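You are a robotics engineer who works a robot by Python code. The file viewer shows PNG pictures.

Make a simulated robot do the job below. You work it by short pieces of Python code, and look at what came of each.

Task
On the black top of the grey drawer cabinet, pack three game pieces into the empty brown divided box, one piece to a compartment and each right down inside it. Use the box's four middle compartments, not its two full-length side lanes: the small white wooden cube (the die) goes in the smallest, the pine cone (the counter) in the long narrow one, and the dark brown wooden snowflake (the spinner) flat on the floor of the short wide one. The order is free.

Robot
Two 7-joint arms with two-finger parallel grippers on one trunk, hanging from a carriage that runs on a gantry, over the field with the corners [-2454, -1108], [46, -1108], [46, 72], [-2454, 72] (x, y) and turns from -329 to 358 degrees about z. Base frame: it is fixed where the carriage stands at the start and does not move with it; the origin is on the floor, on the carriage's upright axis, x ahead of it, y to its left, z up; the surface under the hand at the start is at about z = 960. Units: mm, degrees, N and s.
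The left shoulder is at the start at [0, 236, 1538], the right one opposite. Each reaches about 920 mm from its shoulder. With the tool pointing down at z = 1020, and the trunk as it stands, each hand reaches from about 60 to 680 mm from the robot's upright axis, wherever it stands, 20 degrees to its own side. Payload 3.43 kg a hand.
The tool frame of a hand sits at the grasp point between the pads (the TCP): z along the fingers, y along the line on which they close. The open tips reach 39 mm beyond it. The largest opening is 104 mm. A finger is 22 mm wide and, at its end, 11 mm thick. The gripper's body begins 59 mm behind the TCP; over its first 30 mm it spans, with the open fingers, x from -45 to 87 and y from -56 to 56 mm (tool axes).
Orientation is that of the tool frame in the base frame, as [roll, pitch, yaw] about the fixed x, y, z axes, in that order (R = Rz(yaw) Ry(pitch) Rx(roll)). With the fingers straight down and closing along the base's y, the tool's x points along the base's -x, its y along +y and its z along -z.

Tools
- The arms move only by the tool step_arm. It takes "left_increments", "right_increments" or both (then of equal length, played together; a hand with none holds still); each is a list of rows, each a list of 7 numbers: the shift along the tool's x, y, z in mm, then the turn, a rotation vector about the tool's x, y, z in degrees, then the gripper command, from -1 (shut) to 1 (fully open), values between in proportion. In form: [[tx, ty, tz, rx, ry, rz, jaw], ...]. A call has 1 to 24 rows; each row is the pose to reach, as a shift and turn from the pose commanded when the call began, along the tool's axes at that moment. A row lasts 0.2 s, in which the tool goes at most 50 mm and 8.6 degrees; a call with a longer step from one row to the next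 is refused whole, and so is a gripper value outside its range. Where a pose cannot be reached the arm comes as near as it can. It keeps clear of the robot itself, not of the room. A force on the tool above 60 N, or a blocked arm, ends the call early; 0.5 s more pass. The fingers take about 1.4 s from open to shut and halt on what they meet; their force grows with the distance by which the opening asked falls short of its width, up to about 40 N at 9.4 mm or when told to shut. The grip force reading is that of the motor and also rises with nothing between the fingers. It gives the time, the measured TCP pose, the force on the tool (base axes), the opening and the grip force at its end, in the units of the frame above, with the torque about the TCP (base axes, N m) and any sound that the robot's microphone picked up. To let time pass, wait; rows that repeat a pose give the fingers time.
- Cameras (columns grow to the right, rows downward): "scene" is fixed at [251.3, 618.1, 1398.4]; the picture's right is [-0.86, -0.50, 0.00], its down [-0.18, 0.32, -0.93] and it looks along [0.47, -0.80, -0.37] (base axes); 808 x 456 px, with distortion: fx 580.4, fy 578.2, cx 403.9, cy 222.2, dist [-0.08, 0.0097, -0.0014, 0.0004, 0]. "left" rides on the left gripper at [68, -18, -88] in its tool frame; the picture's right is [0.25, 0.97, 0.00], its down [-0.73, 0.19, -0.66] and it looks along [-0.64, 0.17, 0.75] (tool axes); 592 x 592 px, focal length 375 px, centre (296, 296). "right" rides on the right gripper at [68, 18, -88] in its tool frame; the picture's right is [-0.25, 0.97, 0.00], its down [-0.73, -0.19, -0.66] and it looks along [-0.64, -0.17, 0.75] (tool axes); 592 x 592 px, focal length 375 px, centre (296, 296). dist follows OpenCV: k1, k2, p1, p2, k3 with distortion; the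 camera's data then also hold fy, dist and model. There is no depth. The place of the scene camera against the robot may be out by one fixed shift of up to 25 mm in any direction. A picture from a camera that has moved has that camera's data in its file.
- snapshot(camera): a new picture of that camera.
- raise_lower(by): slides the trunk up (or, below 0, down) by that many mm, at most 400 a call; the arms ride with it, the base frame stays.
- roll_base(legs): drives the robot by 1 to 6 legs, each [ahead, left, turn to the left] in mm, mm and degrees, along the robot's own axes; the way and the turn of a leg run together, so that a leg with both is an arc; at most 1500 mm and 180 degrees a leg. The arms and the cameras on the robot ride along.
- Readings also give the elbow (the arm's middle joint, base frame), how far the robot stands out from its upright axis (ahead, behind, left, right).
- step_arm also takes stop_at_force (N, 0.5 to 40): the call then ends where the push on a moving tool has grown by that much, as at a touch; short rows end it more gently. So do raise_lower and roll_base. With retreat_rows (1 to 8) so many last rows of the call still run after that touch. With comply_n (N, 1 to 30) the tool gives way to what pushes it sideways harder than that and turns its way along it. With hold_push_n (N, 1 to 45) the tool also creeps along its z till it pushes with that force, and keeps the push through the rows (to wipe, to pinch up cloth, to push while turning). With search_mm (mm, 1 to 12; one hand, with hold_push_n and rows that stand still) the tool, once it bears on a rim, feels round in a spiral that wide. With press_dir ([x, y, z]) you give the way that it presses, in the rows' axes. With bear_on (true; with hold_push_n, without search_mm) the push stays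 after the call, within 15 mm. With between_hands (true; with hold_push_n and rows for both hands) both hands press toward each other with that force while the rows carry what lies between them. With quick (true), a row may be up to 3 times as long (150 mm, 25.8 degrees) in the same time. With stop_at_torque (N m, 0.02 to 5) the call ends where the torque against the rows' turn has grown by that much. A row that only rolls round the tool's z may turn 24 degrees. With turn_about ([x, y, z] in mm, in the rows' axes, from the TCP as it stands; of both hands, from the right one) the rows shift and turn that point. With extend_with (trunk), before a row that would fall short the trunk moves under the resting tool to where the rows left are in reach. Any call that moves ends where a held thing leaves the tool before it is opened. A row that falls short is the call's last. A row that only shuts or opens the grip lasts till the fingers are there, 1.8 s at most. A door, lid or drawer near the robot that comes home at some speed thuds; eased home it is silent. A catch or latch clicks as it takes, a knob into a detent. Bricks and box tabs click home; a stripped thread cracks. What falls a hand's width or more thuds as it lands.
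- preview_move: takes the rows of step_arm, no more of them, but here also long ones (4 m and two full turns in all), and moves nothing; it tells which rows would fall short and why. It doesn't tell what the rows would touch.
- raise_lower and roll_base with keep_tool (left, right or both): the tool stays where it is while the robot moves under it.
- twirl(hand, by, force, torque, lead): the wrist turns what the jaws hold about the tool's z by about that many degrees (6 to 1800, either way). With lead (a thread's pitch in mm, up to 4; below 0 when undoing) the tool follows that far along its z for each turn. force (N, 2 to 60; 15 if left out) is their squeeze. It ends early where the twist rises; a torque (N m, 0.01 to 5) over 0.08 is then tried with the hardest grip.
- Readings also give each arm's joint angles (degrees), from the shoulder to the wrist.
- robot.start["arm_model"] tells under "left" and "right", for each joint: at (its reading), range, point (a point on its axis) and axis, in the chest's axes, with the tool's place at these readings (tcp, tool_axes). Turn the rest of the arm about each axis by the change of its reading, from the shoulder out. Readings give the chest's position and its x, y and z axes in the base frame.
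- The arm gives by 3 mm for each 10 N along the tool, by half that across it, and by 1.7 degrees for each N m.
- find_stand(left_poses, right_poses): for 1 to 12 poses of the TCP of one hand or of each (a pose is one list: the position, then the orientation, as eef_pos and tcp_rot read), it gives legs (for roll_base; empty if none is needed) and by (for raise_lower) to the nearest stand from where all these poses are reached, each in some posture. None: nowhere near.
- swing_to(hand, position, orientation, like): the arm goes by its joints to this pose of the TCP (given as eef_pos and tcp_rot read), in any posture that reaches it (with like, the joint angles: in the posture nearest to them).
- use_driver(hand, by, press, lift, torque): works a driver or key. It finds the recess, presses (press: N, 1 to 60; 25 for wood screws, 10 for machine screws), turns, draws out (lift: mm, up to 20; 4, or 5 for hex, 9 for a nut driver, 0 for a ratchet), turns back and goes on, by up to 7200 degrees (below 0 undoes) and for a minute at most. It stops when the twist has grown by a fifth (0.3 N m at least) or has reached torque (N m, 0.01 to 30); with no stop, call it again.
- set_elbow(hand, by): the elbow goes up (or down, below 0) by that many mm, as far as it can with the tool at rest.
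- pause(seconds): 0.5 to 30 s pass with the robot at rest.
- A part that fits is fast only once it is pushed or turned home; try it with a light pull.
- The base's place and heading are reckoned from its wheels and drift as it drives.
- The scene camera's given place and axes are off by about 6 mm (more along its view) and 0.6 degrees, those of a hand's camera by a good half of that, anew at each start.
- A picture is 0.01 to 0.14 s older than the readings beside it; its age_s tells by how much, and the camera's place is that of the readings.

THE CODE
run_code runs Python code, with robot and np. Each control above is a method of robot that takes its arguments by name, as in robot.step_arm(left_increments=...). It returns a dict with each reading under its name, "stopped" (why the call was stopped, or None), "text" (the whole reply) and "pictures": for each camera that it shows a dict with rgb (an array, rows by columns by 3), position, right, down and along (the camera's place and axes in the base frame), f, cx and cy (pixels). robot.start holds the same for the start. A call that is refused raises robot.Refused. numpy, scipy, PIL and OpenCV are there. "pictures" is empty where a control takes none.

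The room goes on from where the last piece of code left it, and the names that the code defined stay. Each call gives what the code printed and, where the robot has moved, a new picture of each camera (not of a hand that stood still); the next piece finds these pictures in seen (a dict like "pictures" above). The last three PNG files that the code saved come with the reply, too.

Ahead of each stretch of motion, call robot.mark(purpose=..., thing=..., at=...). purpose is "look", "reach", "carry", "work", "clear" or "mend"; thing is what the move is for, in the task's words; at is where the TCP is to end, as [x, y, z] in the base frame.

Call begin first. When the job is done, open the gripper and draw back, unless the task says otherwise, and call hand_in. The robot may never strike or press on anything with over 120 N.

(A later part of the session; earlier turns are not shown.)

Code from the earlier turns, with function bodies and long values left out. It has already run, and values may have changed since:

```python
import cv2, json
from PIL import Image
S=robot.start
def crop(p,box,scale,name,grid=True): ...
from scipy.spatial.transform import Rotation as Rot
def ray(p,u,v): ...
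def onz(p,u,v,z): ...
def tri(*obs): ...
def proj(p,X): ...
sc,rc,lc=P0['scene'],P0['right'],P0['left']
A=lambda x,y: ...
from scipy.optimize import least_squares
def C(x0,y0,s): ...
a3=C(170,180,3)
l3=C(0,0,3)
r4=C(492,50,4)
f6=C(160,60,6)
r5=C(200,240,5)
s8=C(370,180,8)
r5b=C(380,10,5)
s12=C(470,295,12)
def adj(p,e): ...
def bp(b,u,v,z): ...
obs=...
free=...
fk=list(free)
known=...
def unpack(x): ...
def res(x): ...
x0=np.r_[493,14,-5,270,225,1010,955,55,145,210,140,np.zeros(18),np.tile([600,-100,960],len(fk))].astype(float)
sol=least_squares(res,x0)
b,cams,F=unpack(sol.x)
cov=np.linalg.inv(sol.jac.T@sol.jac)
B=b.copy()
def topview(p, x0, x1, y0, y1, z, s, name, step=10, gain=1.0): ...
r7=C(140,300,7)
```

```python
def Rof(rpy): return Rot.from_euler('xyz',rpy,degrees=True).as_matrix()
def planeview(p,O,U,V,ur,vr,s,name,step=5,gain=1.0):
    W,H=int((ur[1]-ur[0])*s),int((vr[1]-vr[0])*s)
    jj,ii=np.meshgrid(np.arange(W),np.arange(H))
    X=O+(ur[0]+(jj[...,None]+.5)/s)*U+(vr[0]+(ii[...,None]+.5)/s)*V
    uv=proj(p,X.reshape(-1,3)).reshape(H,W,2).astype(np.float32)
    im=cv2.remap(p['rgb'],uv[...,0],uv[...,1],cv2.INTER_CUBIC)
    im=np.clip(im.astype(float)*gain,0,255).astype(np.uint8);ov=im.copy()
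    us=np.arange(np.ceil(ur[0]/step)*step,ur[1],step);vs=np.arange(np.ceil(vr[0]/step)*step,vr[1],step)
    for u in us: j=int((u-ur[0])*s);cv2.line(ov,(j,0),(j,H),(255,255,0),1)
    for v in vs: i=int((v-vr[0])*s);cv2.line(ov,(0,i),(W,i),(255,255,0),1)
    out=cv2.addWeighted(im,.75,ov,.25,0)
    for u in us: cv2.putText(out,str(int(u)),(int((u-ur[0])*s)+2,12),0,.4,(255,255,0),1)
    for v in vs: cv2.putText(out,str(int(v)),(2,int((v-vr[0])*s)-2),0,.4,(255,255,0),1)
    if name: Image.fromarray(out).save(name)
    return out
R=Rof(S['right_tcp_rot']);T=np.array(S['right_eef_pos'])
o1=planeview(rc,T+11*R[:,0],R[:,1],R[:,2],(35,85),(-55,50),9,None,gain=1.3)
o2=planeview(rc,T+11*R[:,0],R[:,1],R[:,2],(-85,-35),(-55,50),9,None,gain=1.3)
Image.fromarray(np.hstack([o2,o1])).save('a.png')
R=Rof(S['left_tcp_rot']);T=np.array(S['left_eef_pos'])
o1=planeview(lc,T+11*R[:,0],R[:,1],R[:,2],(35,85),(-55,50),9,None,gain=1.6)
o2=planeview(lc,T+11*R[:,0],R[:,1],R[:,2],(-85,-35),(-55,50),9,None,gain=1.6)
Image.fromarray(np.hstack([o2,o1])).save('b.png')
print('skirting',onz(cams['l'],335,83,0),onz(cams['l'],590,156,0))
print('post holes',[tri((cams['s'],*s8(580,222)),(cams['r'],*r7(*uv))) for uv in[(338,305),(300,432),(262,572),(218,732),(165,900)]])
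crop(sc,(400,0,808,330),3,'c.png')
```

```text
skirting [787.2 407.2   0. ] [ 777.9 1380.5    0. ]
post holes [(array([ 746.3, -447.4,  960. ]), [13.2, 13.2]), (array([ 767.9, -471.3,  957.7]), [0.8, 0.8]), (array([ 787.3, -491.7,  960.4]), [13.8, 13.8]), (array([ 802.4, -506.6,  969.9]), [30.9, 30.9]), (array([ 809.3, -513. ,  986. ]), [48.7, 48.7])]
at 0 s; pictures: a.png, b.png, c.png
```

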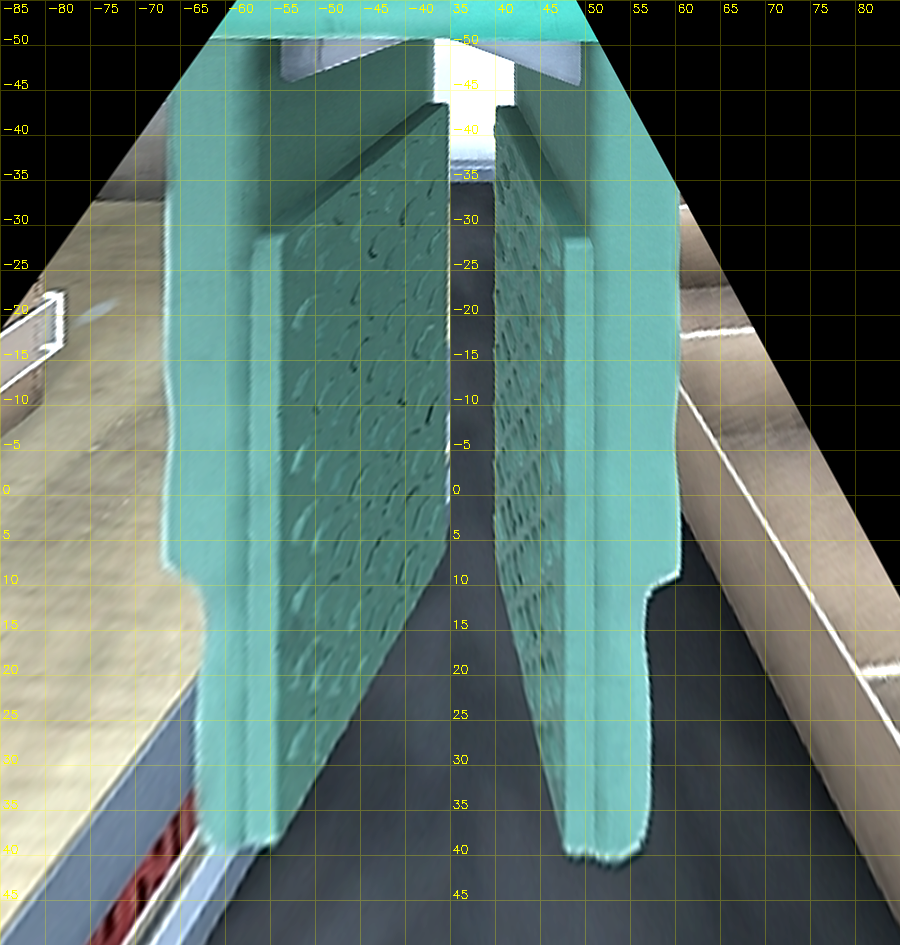

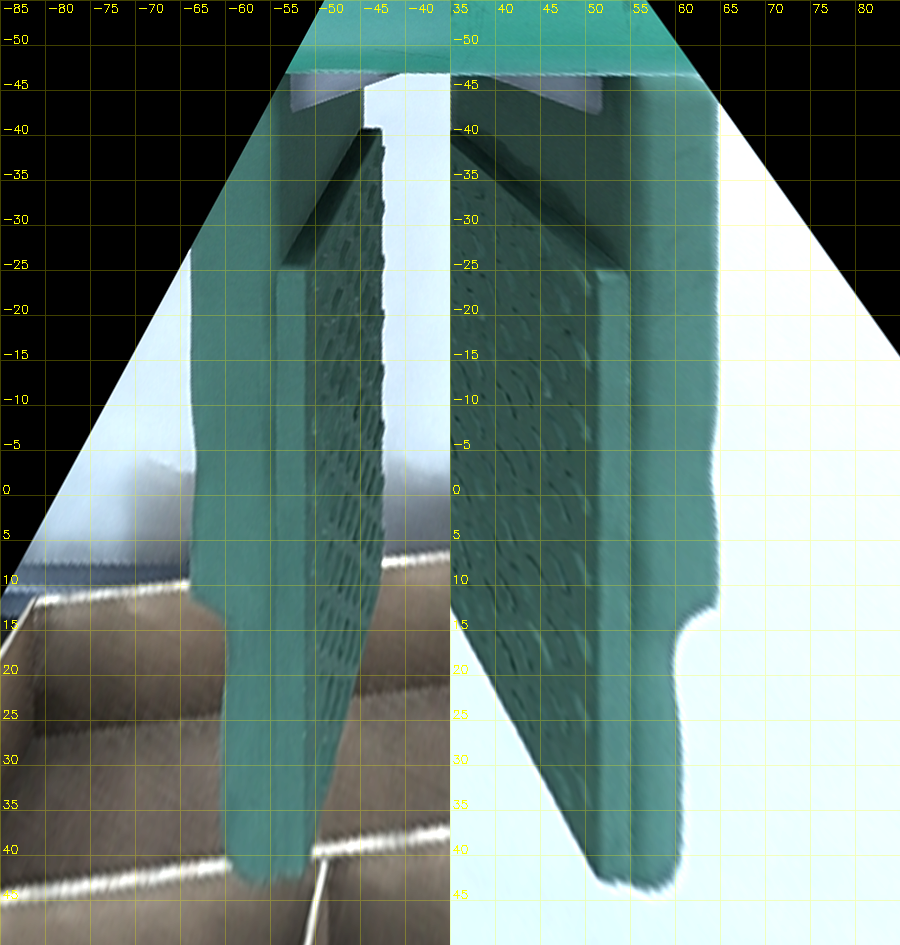

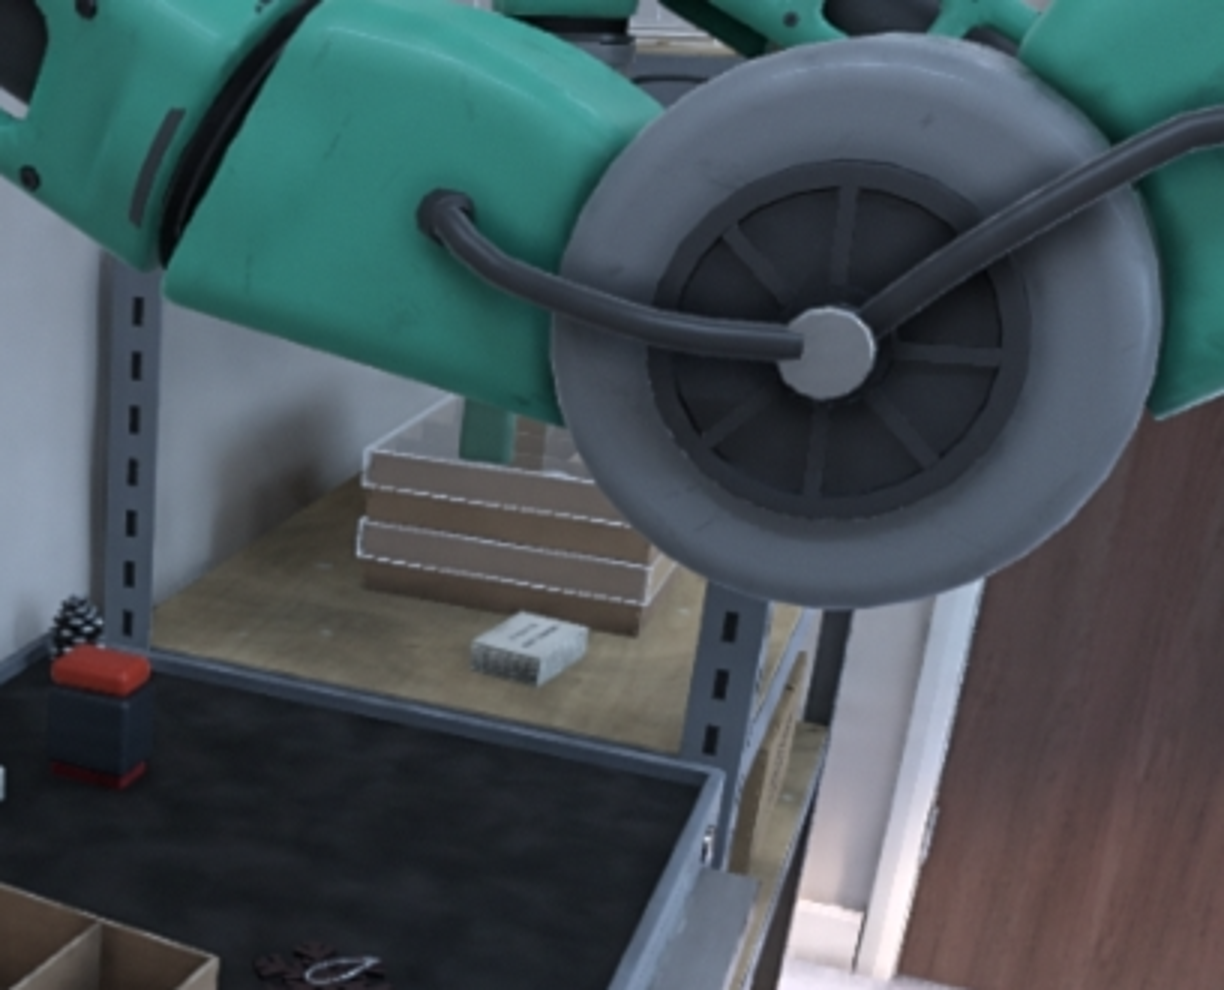

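```python
def Rt(psi,tilt=0):
    # psi: yaw from the standard pose; tilt: fingers lean forward (wrist toward the robot)
    return Rot.from_euler('z',psi,degrees=True).as_matrix()@Rot.from_euler('y',-tilt,degrees=True).as_matrix()@np.diag([-1.,1,-1])
def rpy(R): return Rot.from_matrix(R).as_euler('xyz',degrees=True)
AM=S['arm_model']['right']
def fk(q):
    R=np.eye(3);t=np.zeros(3);pts=[]
    for i in range(7):
        a=np.array(AM['axis'][i]);p=np.array(AM['point'][i]);pts.append(R@p+t)
        Ri=Rot.from_rotvec(a/np.linalg.norm(a)*np.radians(q[i]-AM['at'][i])).as_matrix()
        t=R@(p-Ri@p)+t;R=R@Ri
    return R@np.array(AM['tcp'])+t,R@np.array(AM['tool_axes']).T,pts
def ik(P,R,base,q0=None):
    Rb=Rot.from_euler('z',base[3],degrees=True).as_matrix();P=Rb.T@(np.array(P)-base[:3]);R=Rb.T@R
    q0=np.array(AM['at'] if q0 is None else q0);rg=np.array(AM['range'])
    f=lambda q:np.r_[fk(q)[0]-P,300*Rot.from_matrix(fk(q)[1]@R.T).as_rotvec(),0.01*(q-q0)]
    s=least_squares(f,np.clip(q0,rg[:,0]+1,rg[:,1]-1),bounds=(rg[:,0],rg[:,1]))
    return s.x,round(float(np.linalg.norm(s.fun[:6])),1),Rb@fk(s.x)[2][3]+base[:3]
def tcp(tip,R,L=39): return np.array(tip,float)-L*R[:,2]
poses={'die':([710,-170,963],Rt(-19,0)),'dieP':([680,173,966],Rt(-4,8)),'cone':([762,-376,976],Rt(0,18)),'coneP':([675,66,980],Rt(-4,18)),'fl':([466,-79,960.5],Rt(2)),'flP':([601,179,963],Rt(53))}
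base=np.array([40,58,1538.5,25.])
for k,(p,R) in poses.items():
    for dz in(0,110): print(k,dz,*ik(tcp(p,R)+[0,0,dz],R,base))
print(robot.find_stand(right_poses=[list(map(float,np.r_[tcp(p,R),rpy(R)])) for p,R in poses.values()])['text'])
```

```text
die 0 [ 26.4  21.9  23.6  37.2 149.5  99.4 167. ] 0.0 [ 341.5 -160.8 1301.8]
die 110 [ 26.4  15.3  36.   46.7 138.3 121.4 155.9] 0.0 [ 332.1 -160.6 1310.9]
dieP 0 [ -4.3  40.6 -13.1  61.5 148.2 102.3 172. ] 70.4 [ 325.6  -51.3 1289.7]
dieP 110 [ -7.2  42.8 -13.1  72.1 135.5 119.4 172. ] 24.7 [ 328.1  -36.8 1298.2]
cone 0 [ 46.9  40.8 -12.5  56.1 164.   80.3 133.6] 1.6 [ 339.6 -236.2 1291.5]
cone 110 [ 47.   20.2  33.5  42.8 157.9  95.7 128.8] 0.0 [ 333.  -234.  1321.4]
coneP 0 [  1.5  24.1 -13.1  84.7 144.5  98.7 172. ] 40.2 [ 262.3 -102.4 1239.3]
coneP 110 [ -1.4  13.1  12.6  82.2 134.1 112.6 172. ] 0.0 [ 265.6  -93.2 1251.6]
fl 0 [ 11.8 -38.1  45.9  81.5 145.2 108.5 156.5] 0.0 [ 100.  -165.1 1256.2]
fl 110 [ 11.8 -40.2  50.7  94.5 131.2 132.7 142.4] 0.0 [ 102.5 -164.5 1262.9]
flP 0 [-11.   21.4  24.8  36.3 149.6  99.1 132.6] 0.0 [ 302.9  -37.3 1303.1]
flP 110 [-11.   14.4  38.4  44.8 138.7 120.6 121.7] 0.0 [ 294.9  -43.1 1314.1]
legs: [[46.4, 0.0, 0.0], [0.0, 0.0, 60.0]]
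by: -100.0
at 0 s; pictures: scene
```

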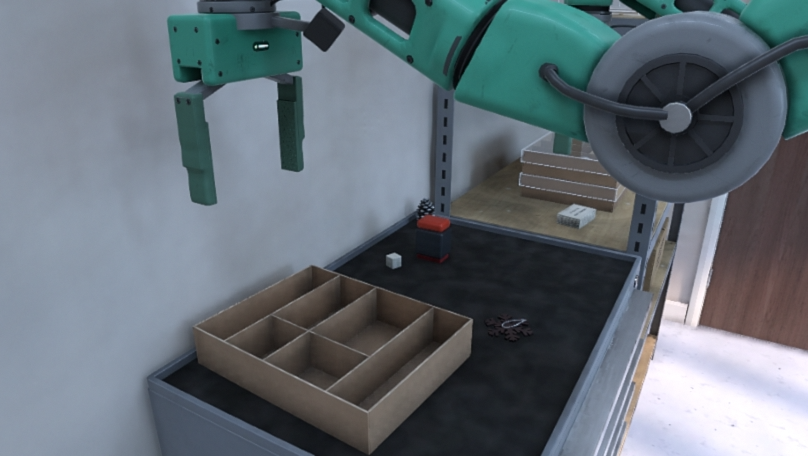

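```python
crop(rc,(50,215,200,425),5,'a.png');crop(rc,(405,145,555,365),5,'b.png')
```

```text
at 0 s; pictures: a.png, b.png
```

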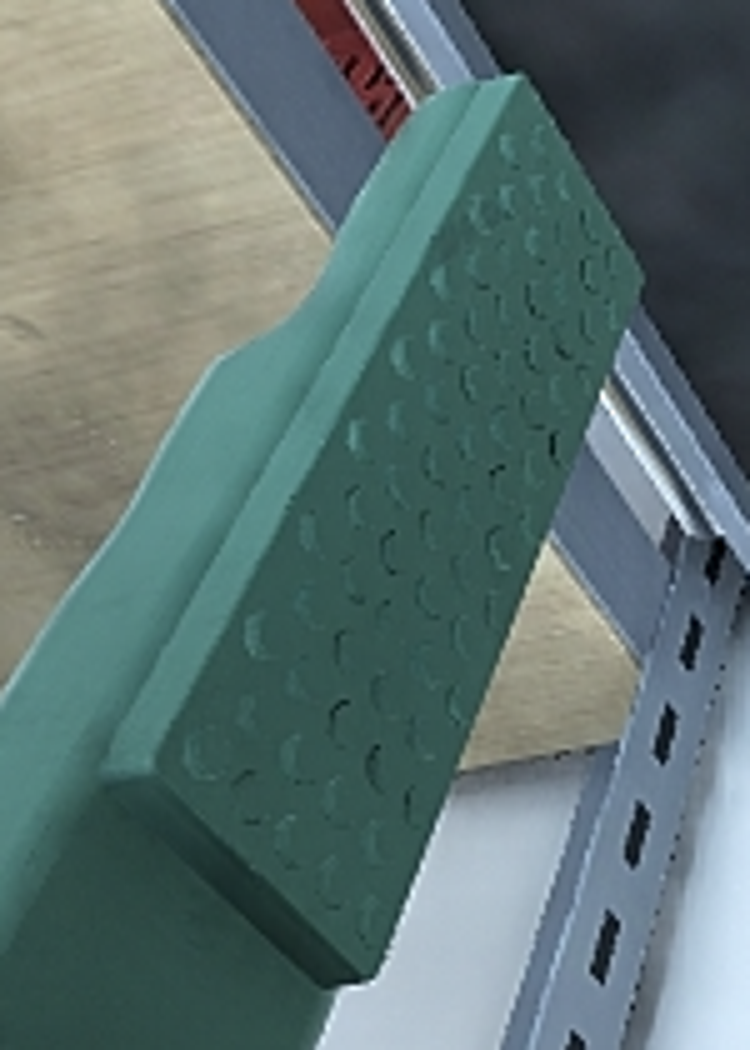

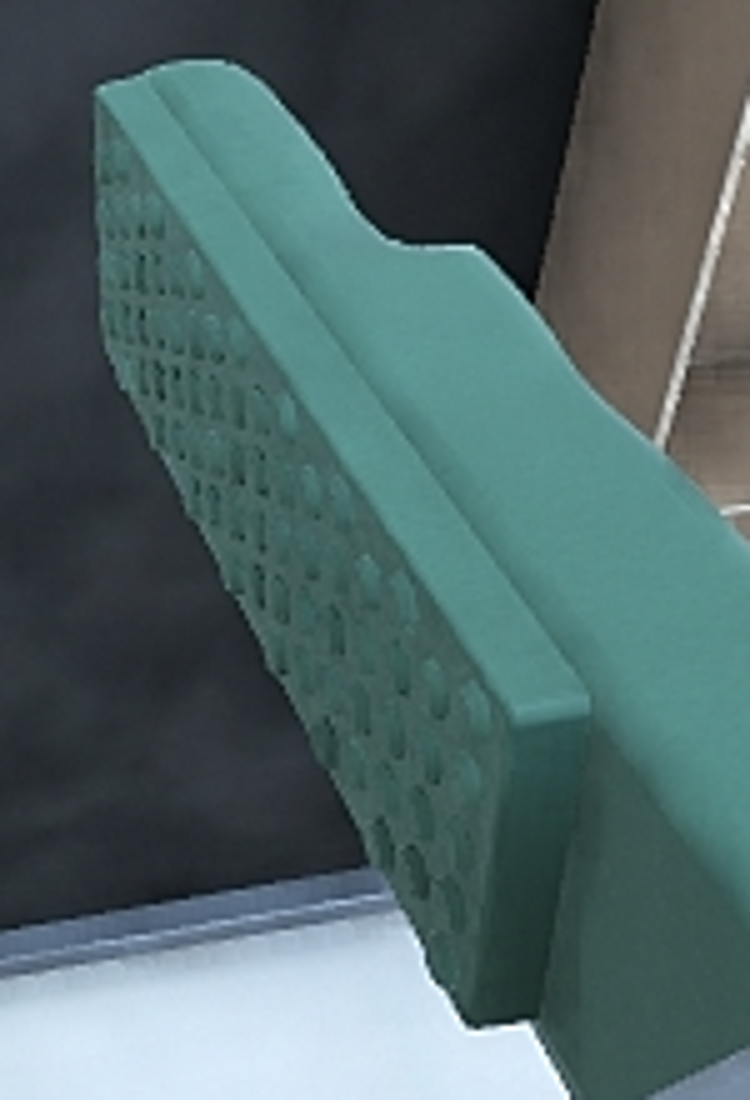

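```python
poses={'die':([710,-170,963],Rt(-19,0)),'dieP':([680,173,966],Rt(28,3)),'cone':([762,-376,976],Rt(-5,15)),'coneP':([675,55,980],Rt(6,15)),'fl':([466,-79,960.5],Rt(2)),'flP':([601,179,963],Rt(53))}
for base in ([42,66,1538.5,28.],[42,66,1478.5,25.]):
  print(base)
  for k,(p,R) in poses.items():
    print(k,*ik(tcp(p,R),R,np.array(base)))
pa=C(50,215,5);pb=C(405,145,5)
padobs=[((1,-1,1),pa(523,74)),((-1,-1,1),pa(646,277)),((1,-1,0),pa(156,773)),((-1,-1,0),pa(373,981)),((1,1,1),pb(96,89)),((-1,1,1),pb(101,340)),((1,1,0),pb(514,724)),((-1,1,0),pb(469,1029))]
R=Rof(S['right_tcp_rot']);T=np.array(S['right_eef_pos'])
camT={'position':R.T@(rc['position']-T),'right':R.T@rc['right'],'down':R.T@rc['down'],'along':R.T@rc['along'],'f':375.,'cx':296.,'cy':296.}
with np.printoptions(precision=3): print(camT)
def rs(x):
    c=adj(camT,x[:6]);r=[]
    for (sx,sy,e),uv in padobs: r+=list((proj(c,[sx*x[6],sy*x[7],x[8] if e else x[9]])[0]-uv)/.5)
    return np.r_[r,x[:3]/3,x[3:6]/.35,(x[6]-11)/.7,(x[7]-52.2)/.4,(x[8]-38.7)/.5]
s=least_squares(rs,np.r_[np.zeros(6),11,52,39,-28])
with np.printoptions(precision=2): print(s.x,s.fun,np.sqrt(np.diag(np.linalg.inv(s.jac.T@s.jac))))
```

```text
[42, 66, 1538.5, 28.0]
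die [ 30.9  17.3  26.7  39.9 148.7 101.  164.9] 0.0 [ 340.1 -151.6 1294. ]
dieP [ -2.9  34.6  14.3  30.1 153.   90.7 156.1] 0.0 [ 357.3  -19.6 1327.7]
cone [ 50.7  29.   18.9  33.1 162.5  78.9 138.5] 0.0 [ 359.  -228.7 1316.6]
coneP [  5.4  -1.8  37.2  54.  149.3  89.3 170.9] 0.0 [ 262.6  -96.5 1266.7]
fl [ 16.6 -41.2  45.9  84.3 145.5 107.9 154.9] 0.0 [  97.7 -153.4 1258.8]
flP [ -7.6  14.8  29.3  40.  148.6 101.4 131.2] 0.0 [ 299.6  -36.9 1292.2]
[42, 66, 1478.5, 25.0]
die [ 27.2  16.4  31.7  43.4 143.6 111.7 160.3] 0.0 [ 332.9 -155.2 1243.6]
dieP [ -5.8  32.6  20.9  33.6 148.5 101.2 151.5] 0.0 [ 347.1  -25.  1276.2]
cone [ 46.8  26.2  25.8  37.2 158.2  89.2 136.3] 0.0 [ 347.7 -230.3 1263.4]
coneP [  2.3  -1.2  41.   57.1 145.2  99.2 166.3] 0.0 [ 260.8  -97.9 1216.8]
fl [ 13.  -40.8  48.6  89.9 138.7 120.8 148.6] 0.0 [  96.1 -157.4 1200.9]
flP [-10.4  14.3  34.4  42.9 143.6 111.8 126. ] 0.0 [ 293.4  -39.8 1243.4]
{'position': array([ 70.047,  18.   , -87.822]), 'right': array([-0.253,  0.968,  0.   ]), 'down': array([-0.731, -0.191, -0.655]), 'along': array([-0.633, -0.166,  0.756]), 'f': 375.0, 'cx': 296.0, 'cy': 296.0}
[  1.66   3.64  -2.7   -0.17  -0.49   0.21  10.27  52.06  38.78 -29.88] [ 0.8   0.03 -0.99 -1.33 -0.21 -0.03  0.18  0.69 -0.85  0.08  1.39  1.25
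 -0.49 -0.37  0.44 -0.24  0.55  1.21 -0.9  -0.49 -1.41  0.6  -1.05 -0.35
  0.15] [0.56 0.34 1.08 0.09 0.13 0.11 0.1  0.37 0.49 0.72]
at 0 s; pictures: none, as the robot has not moved
```

```python
th=np.radians(25);V=np.array([[np.sin(th),-(1-np.cos(th))],[1-np.cos(th),np.sin(th)]])/th
al=np.linalg.solve(V,[40,65])
robot.mark(purpose='reach',thing='small white wooden cube (the die)',at=[516,66,1244])
r=robot.roll_base(legs=[[float(al[0]),float(al[1]),25]])
print(r['text']);print(r['pictures'].keys())
last=r
```

```text
time_s: 1.8
left_eef_pos: [488.1, 547.0, 1273.1]
left_tcp_rot: [-180.0, 0.1, -154.1]
left_ft_force: [-0.2, 0.6, -0.3]
left_wrist_torque: [-0.03, 0.01, 0.0]
left_gripper_width: 104.2
left_grasp_force: 0.1
left_joint angles: [0.1, 52.3, -9.6, 75.3, 106.2, 163.5, 106.1]
left_elbow: [173.2, 394.6, 1346.2]
right_eef_pos: [514.8, 73.4, 1243.8]
right_tcp_rot: [-180.0, 0.1, -154.1]
right_ft_force: [-0.7, -0.1, -0.1]
right_wrist_torque: [0.0, 0.01, -0.01]
right_gripper_width: 104.0
right_grasp_force: 0.1
right_joint angles: [-4.7, -23.5, 73.4, 68.1, 105.8, 163.9, 110.5]
right_elbow: [211.8, -105.9, 1314.1]
trunk travel left (down, up): [-551.0, 89.0]
robot x, y, heading: [41.4, 61.9, 26.1]
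stands out: [673.0, 142.0, 307.0, 312.0]
chest position: [39.3, 64.6, 1537.7]
chest axes: [[0.8993, 0.4373, 0.0], [-0.4373, 0.8993, -0.0001], [0.0, 0.0001, 1.0]]
dict_keys([])
at 2 s; pictures: scene, right, left
```

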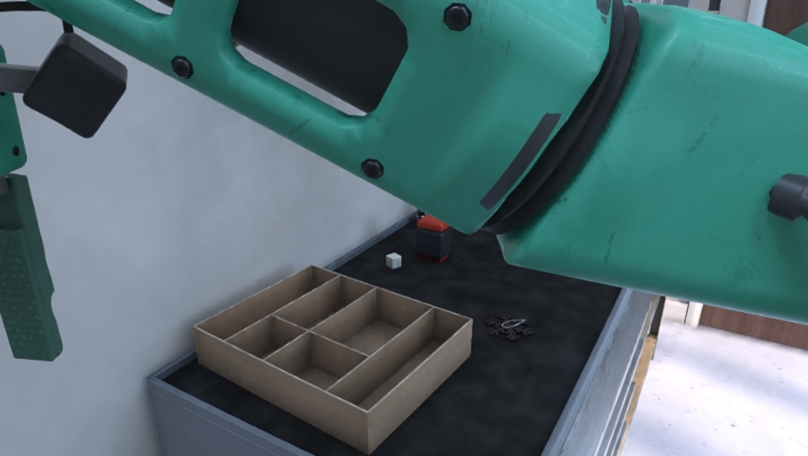

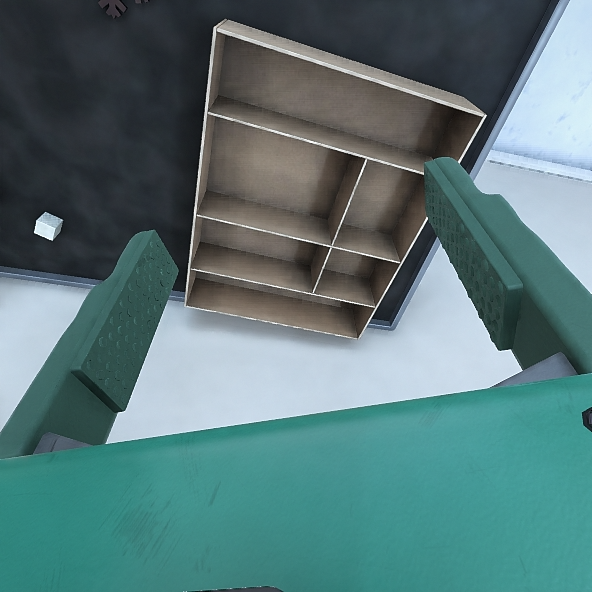

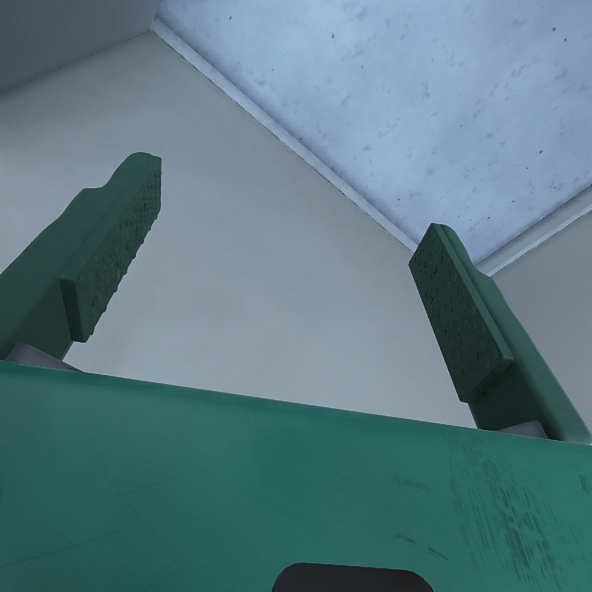

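```python
eT=s.x[:6].copy()
def pose(r): return np.array(r['right_eef_pos'],float),Rof(r['right_tcp_rot'])
def toolpose_from_pic(p):
    M=np.stack([p['right'],p['down'],p['along']],1);M0=np.stack([camT['right'],camT['down'],camT['along']],1)
    R=Rot.from_matrix(M@M0.T).as_matrix();return p['position']-R@camT['position'],R
def hc(p,e=None):
    T,R=toolpose_from_pic(p);c=adj(camT,eT if e is None else e);q=dict(p)
    q['position']=T+R@c['position']
    for k in('right','down','along'): q[k]=R@c[k]
    return q
V1=seen['right'];print(toolpose_from_pic(V1)[0],pose(last)[0])
def overlay(p,segs,box,s,name,gain=1.):
    im=np.array(Image.fromarray(p['rgb']).crop(box).resize(((box[2]-box[0])*s,(box[3]-box[1])*s),Image.BICUBIC))
    im=np.clip(im*float(gain),0,255).astype(np.uint8)
    for a,b_ in segs:
        uv=(proj(p,[a,b_])+.5-np.array(box[:2]))*s
        cv2.line(im,tuple(map(int,uv[0])),tuple(map(int,uv[1])),(255,0,0),1,cv2.LINE_AA)
    Image.fromarray(im).save(name)
def boxsegs(b):
    return [(bp(b,u,'-','t'),bp(b,u,'+','t')) for u in 'n321f']+[(bp(b,'n',v,'t'),bp(b,'f',v,'t')) for v in '-+']+[(bp(b,'3','c','t'),bp(b,'1','c','t'))]
overlay(hc(V1),boxsegs(B),(170,10,500,350),3,'a.png')
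crop(V1,(25,200,75,250),14,'b.png')
print(onz(hc(V1),46,231,978),onz(hc(rc),*r5(858,337),978))
```

```text
[ 516.8   74.  1244.3] [ 514.8   73.4 1243.8]
[ 710.8 -164.2  978. ] [ 708.6 -167.9  978. ]
at 2 s; pictures: a.png, b.png
```

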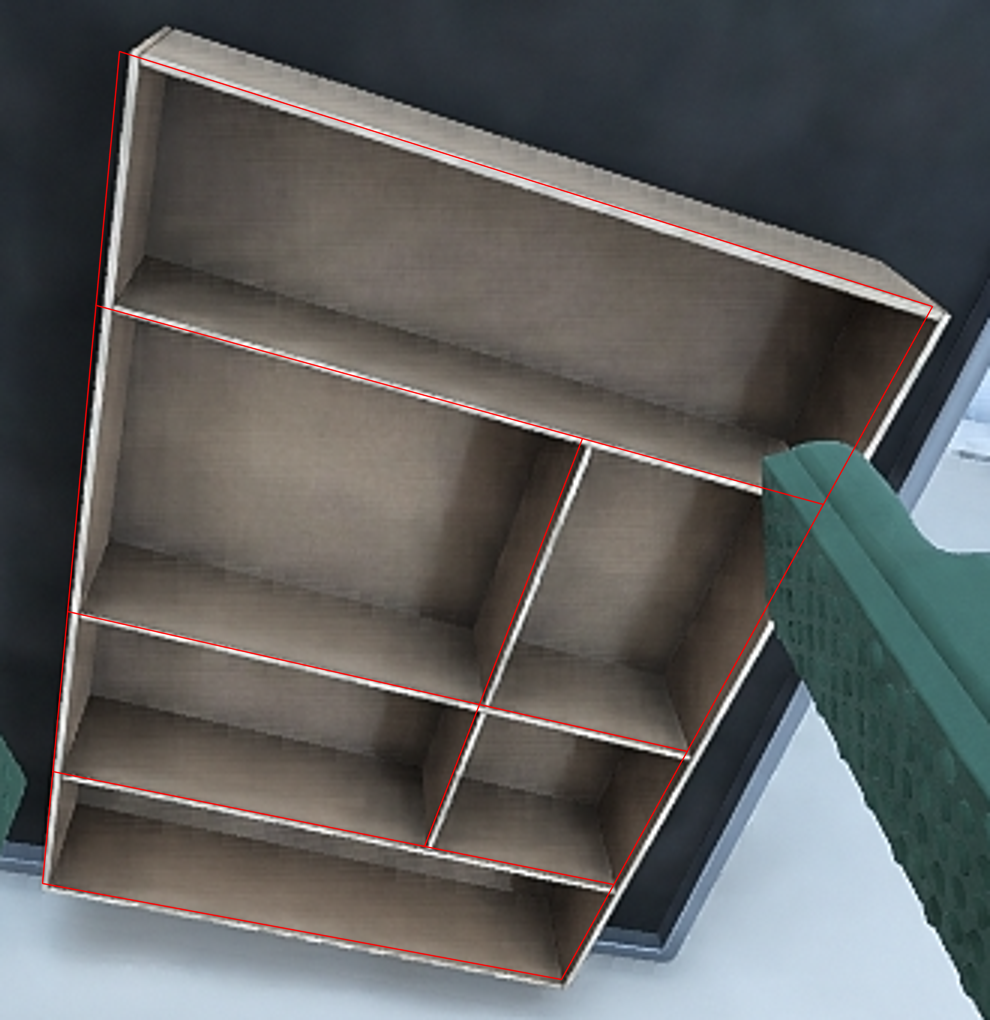

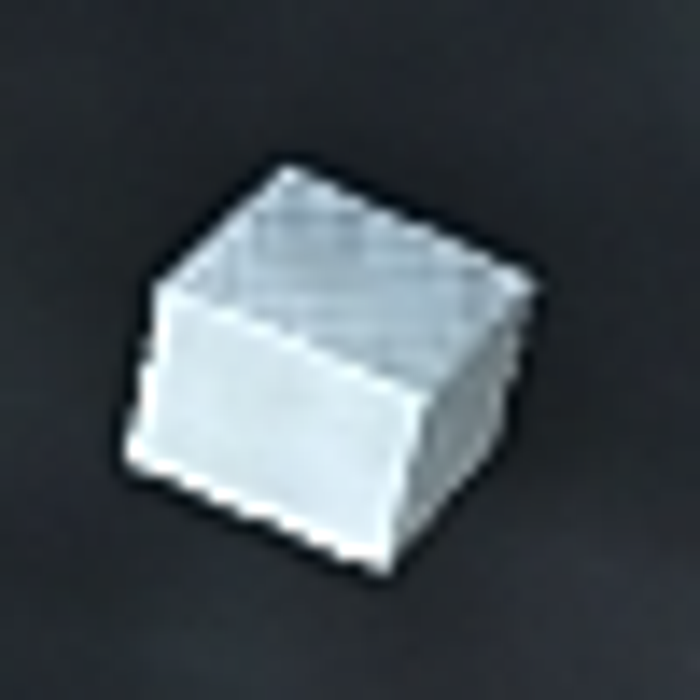

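```python
r=robot.snapshot(camera='right');print(r['text']);print(r.keys())
p=r['pictures']['right'];print(p['position'],V1['position'])
T,R=pose(last);print(R.T@(p['position']-T))
Tl=np.array(last['left_eef_pos']);Rl=Rof(last['left_tcp_rot']);print(Rl.T@(seen['left']['position']-Tl))
r=robot.preview_move(right_increments=[[0,0,0,0,0,0,1]]);print(r['text']);print(r.keys())
```

```text
taken
dict_keys(['stopped', 'text', 'taken', 'pictures'])
[ 445.5   59.6 1331.8] [ 445.5   59.6 1331.8]
[ 68.2  17.9 -88.1]
[ 68.8 -18.9 -90.4]
every row is in reach
dict_keys(['stopped', 'text', 'every row is in reach', 'pictures'])
at 2 s; pictures: scene
```

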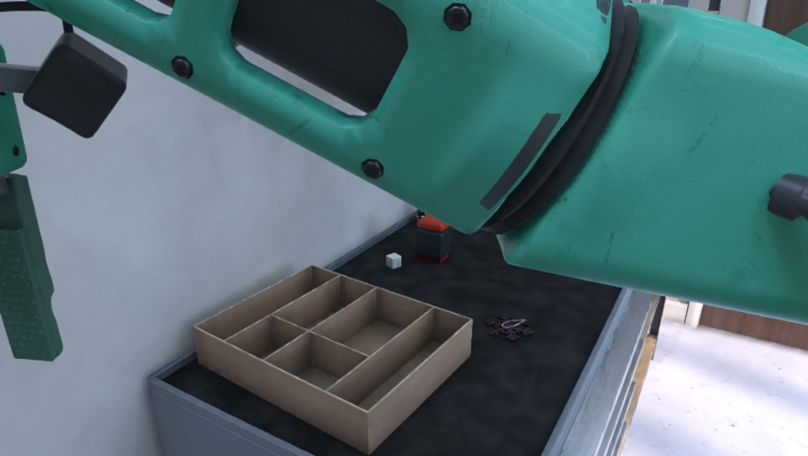

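```python
from scipy.interpolate import CubicSpline
from scipy.spatial.transform import Slerp
true_mount=camT['position']+eT[:3]
camT['position']=np.array([68.3,18.,-88.]);eT[:3]=true_mount-camT['position']
def fkpose(r):
    p,R,_=fk(r['right_joint angles']);Rc=np.array(r['chest axes']).T
    return Rc@p+np.array(r['chest position']),Rc@R
print(pose(last)[0],toolpose_from_pic(V1)[0],fkpose(last)[0])
CM={'p':(pose(last)[0]+toolpose_from_pic(V1)[0]+fkpose(last)[0])/3,'R':toolpose_from_pic(V1)[1],'w':104.}
def jaw(w): return float(np.clip(w/52-1,-1,1))
def rows_of(ps):
    return [list(map(float,np.r_[CM['R'].T@(np.array(p)-CM['p']),np.degrees(Rot.from_matrix(CM['R'].T@R).as_rotvec()),jaw(w)])) for p,R,w in ps]
def bez(ctrl,n=400):
    from math import comb
    t=np.linspace(0,1,n)[:,None];k=len(ctrl)-1
    return sum(comb(k,i)*t**i*(1-t)**(k-i)*np.array(c,float) for i,c in enumerate(ctrl))
def path(ctrl,R=None,w=None,n=10,rot=(0,1),wr=(0,1)):
    # Bezier from the commanded place through control points, eased at both ends
    pts=bez([CM['p']]+list(ctrl));L=np.r_[0,np.cumsum(np.linalg.norm(np.diff(pts,axis=0),axis=1))]
    R=CM['R'] if R is None else R;w=CM['w'] if w is None else w
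    sl=Slerp([0,1],Rot.from_matrix([CM['R'],R]));out=[]
    for i in range(1,n+1):
        t=i/n;s_=.35*t+.65*(3*t*t-2*t**3)
        p=np.array([np.interp(s_*L[-1],L,pts[:,k]) for k in range(3)])
        f=lambda ab:float(np.clip((t-ab[0])/(ab[1]-ab[0]),0,1))
        out.append((p,sl(f(rot)).as_matrix(),CM['w']+(w-CM['w'])*f(wr)))
    return out
LOG=[]
def go(ps,check=True,**kw):
    global last
    rows=rows_of(ps)
    if check:
        t=robot.preview_move(right_increments=rows)['text']
        if 'every row is in reach' not in t: print('NOT RUN:',t);return None
    r=robot.step_arm(right_increments=rows,**kw);last=r
    if r['stopped']: CM['p'],CM['R']=pose(r);CM['w']=ps[-1][2]
    else: CM['p'],CM['R'],CM['w']=np.array(ps[-1][0],float),ps[-1][1],ps[-1][2]
    LOG.append((dict(CM),r))
    print('\n'.join(l for l in r['text'].split('\n') if not l.startswith(('left_','stands','chest axes','robot x','trunk'))))
    print('cmd',CM['p'],'fk',fkpose(r)[0],'pic',toolpose_from_pic(r['pictures']['right'])[0] if 'right' in r['pictures'] else None)
    return r
robot.mark(purpose='reach',thing='small white wooden cube (the die)',at=[711,-166,1005])
r=go(path([[690,-150,1200],[711,-166,1085]],Rt(-19),42,n=12,wr=(0,.7)))
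```

```text
[ 514.8   73.4 1243.8] [ 515.2   73.2 1244.1] [ 515.2   73.3 1243.2]
time_s: 4.7
right_eef_pos: [712.2, -166.8, 1083.2]
right_tcp_rot: [-179.8, -0.4, 161.1]
right_ft_force: [-0.1, 0.6, -0.2]
right_wrist_torque: [0.0, 0.03, 0.01]
right_gripper_width: 41.8
right_grasp_force: 0.1
right_joint angles: [27.8, 17.0, 31.5, 46.1, 140.8, 116.9, 157.9]
right_elbow: [334.8, -151.9, 1305.1]
right joints allow a turn about the tool's z of: [10.0, -340.0]
chest position: [39.3, 64.9, 1538.3]
cmd [ 711. -166. 1085.] fk [ 712.  -165.6 1083.1] pic None
at 5 s; pictures: scene, right
```

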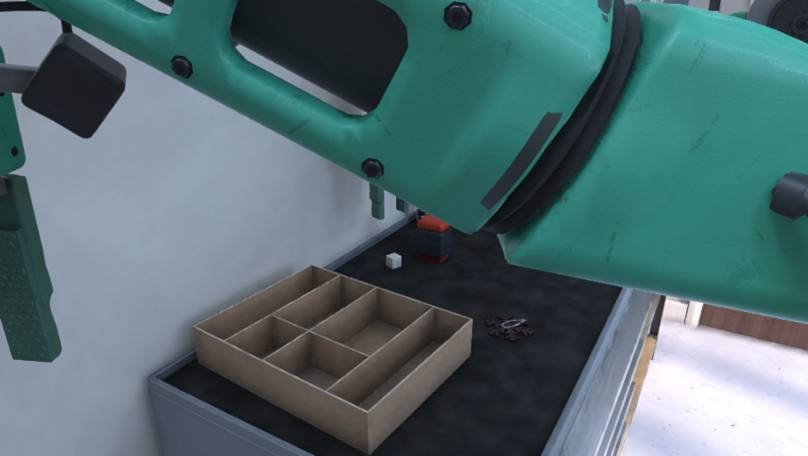

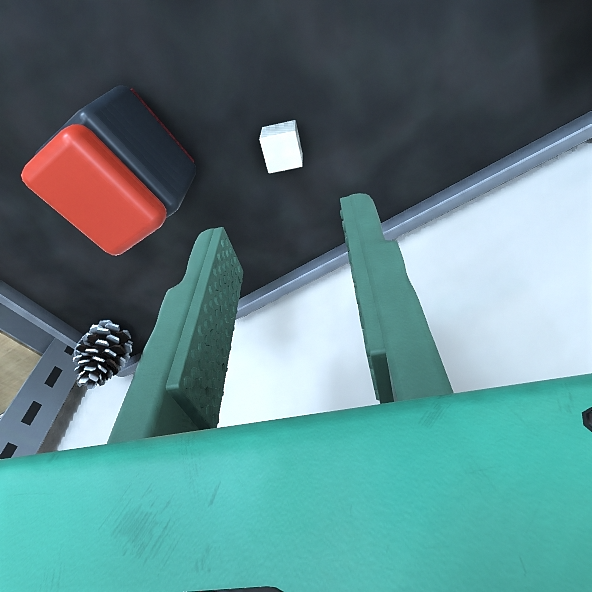

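```python
V2=seen['right'];print(toolpose_from_pic(V2)[0],rpy(toolpose_from_pic(V2)[1]))
crop(V2,(245,105,320,185),10,'a.png');crop(V2,(150,180,460,440),4,'b.png');crop(V2,(30,290,170,420),7,'c.png')
```

```text
[ 712.  -165.4 1083.7] [-179.7   -0.2  161.2]
at 5 s; pictures: a.png, b.png, c.png
```

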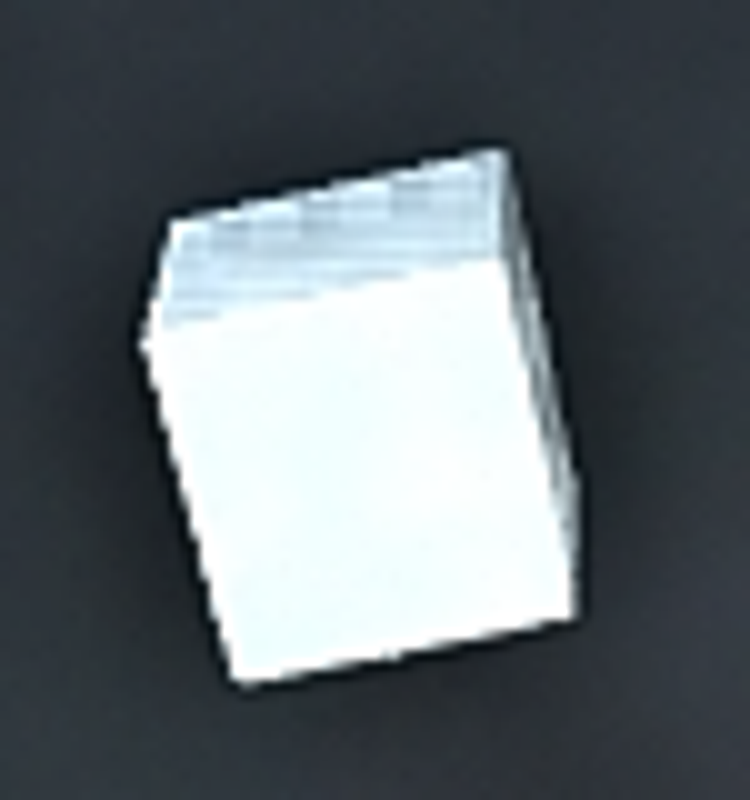

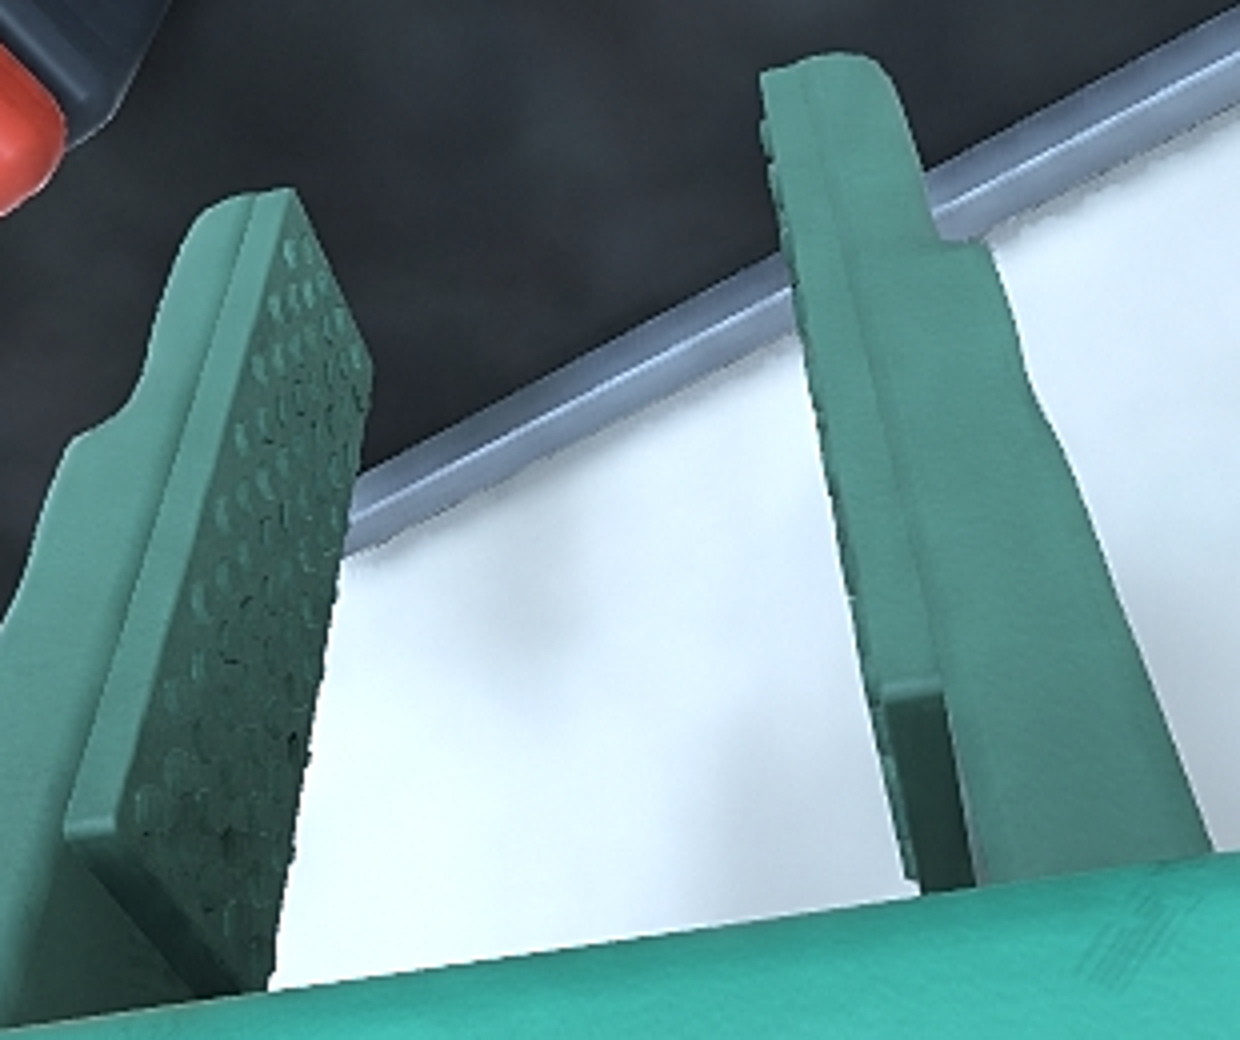

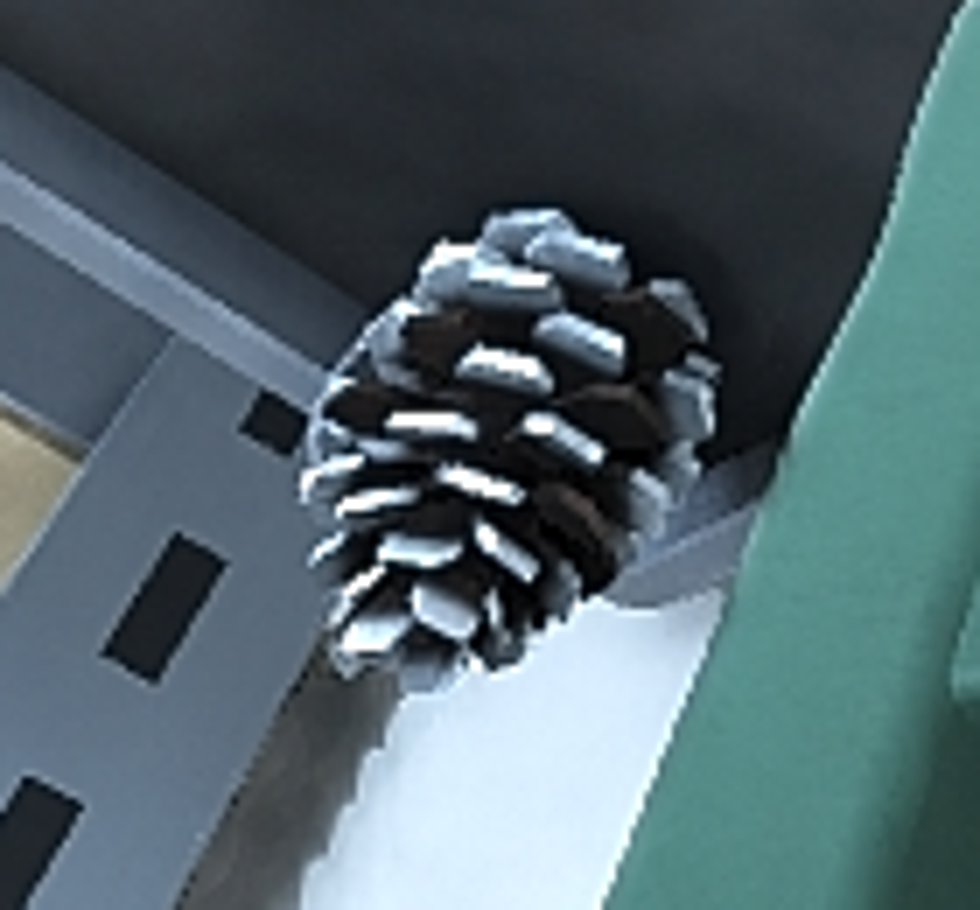

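```python
d2=C(245,105,10);d1=C(25,200,14);f4=C(150,180,4)
h1,h2=hc(V1),hc(V2)
for a,b_ in [((160,290),(143,338)),((425,392),(500,260)),((385,570),(574,616)),((126,458),(236,685)),((290,168),(174,221)),((535,280),(504,150))]:
    print(tri((h1,*d1(*a)),(h2,*d2(*b_))))
ct=adj(camT,eT)
def onx(p,uv,x):
    o,d=ray(p,*uv);return o+d*(x-o[0])/d[0]
for uv,x in [((292,188),10.3),((373,366),-10.3),((117,834),10.3),((760,73),10.3),((884,697),10.3),((72,437),10.3),((988,240),10.3)]: print(onx(ct,f4(*uv),x))
topview(h2,630,760,-270,-140,1015,7,'a.png')
```

```text
(array([ 695.7, -172.5,  978.8]), [1.0, 1.0])
(array([ 703.2, -156. ,  976.3]), [0.9, 0.9])
(array([ 720.7, -162.7,  976.8]), [1.1, 1.1])
(array([ 713.4, -180. ,  977.3]), [0.9, 0.9])
(array([ 696.1, -172.5,  959.1]), [1.1, 1.1])
(array([ 703.2, -155.6,  958.9]), [1.0, 1.0])
[ 10.3 -21.5  27.6]
[-10.3 -21.3  27.2]
[ 10.3 -21.4 -41.3]
[10.3 21.3 27.9]
[ 10.3  21.3 -40.9]
[ 10.3 -34.8  -3. ]
[10.3 34.2 -3.4]
at 5 s; pictures: a.png
```

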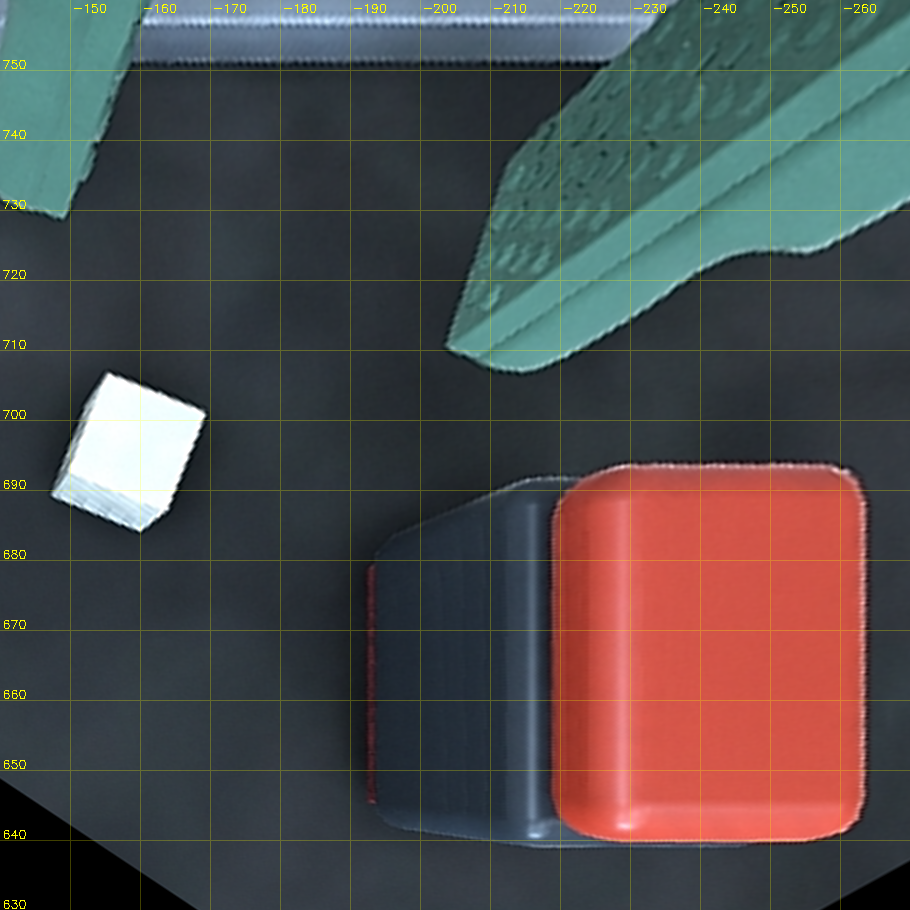

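```python
Lw=lambda w:38.8-0.182*(104-w)
q=np.array([onz(h2,*d2(*b_),977.3) for b_ in [(143,338),(500,260),(574,616),(236,685)]]);print(q,q.mean(0))
off=np.array([1.,0.1,-1.6])
tgt=np.r_[q.mean(0)[:2],989.5]
robot.mark(purpose='reach',thing='small white wooden cube (the die)',at=list(map(float,tgt)))
ps=path([tgt-off+[0,0,40],tgt-off],Rt(-21.5),36,n=7,rot=(0,.6),wr=(0,.4))
ps+=[ps[-1],(ps[-1][0],ps[-1][1],13)]
r=go(ps)
```

```text
[[ 695.4 -173.8  977.3]
 [ 702.3 -156.5  977.3]
 [ 719.7 -163.4  977.3]
 [ 712.8 -180.7  977.3]] [ 707.6 -168.6  977.3]
time_s: 7.5
right_eef_pos: [706.8, -169.4, 991.3]
right_tcp_rot: [-179.9, -0.5, 158.3]
right_ft_force: [0.1, 0.5, 0.0]
right_mean force: [0.23, -0.05, -0.13]
right_wrist_torque: [-0.01, -0.02, 0.01]
right_gripper_width: 19.2
right_grasp_force: 21.9
right_joint angles: [28.1, 23.1, 18.9, 40.0, 149.6, 99.1, 169.1]
right_elbow: [343.8, -155.2, 1296.3]
right joints allow a turn about the tool's z of: [0.0, -340.0]
chest position: [39.2, 65.0, 1538.3]
cmd [ 706.6 -168.7  991.1] fk [ 707.6 -168.2  990.5] pic None
at 8 s; pictures: scene, right
```

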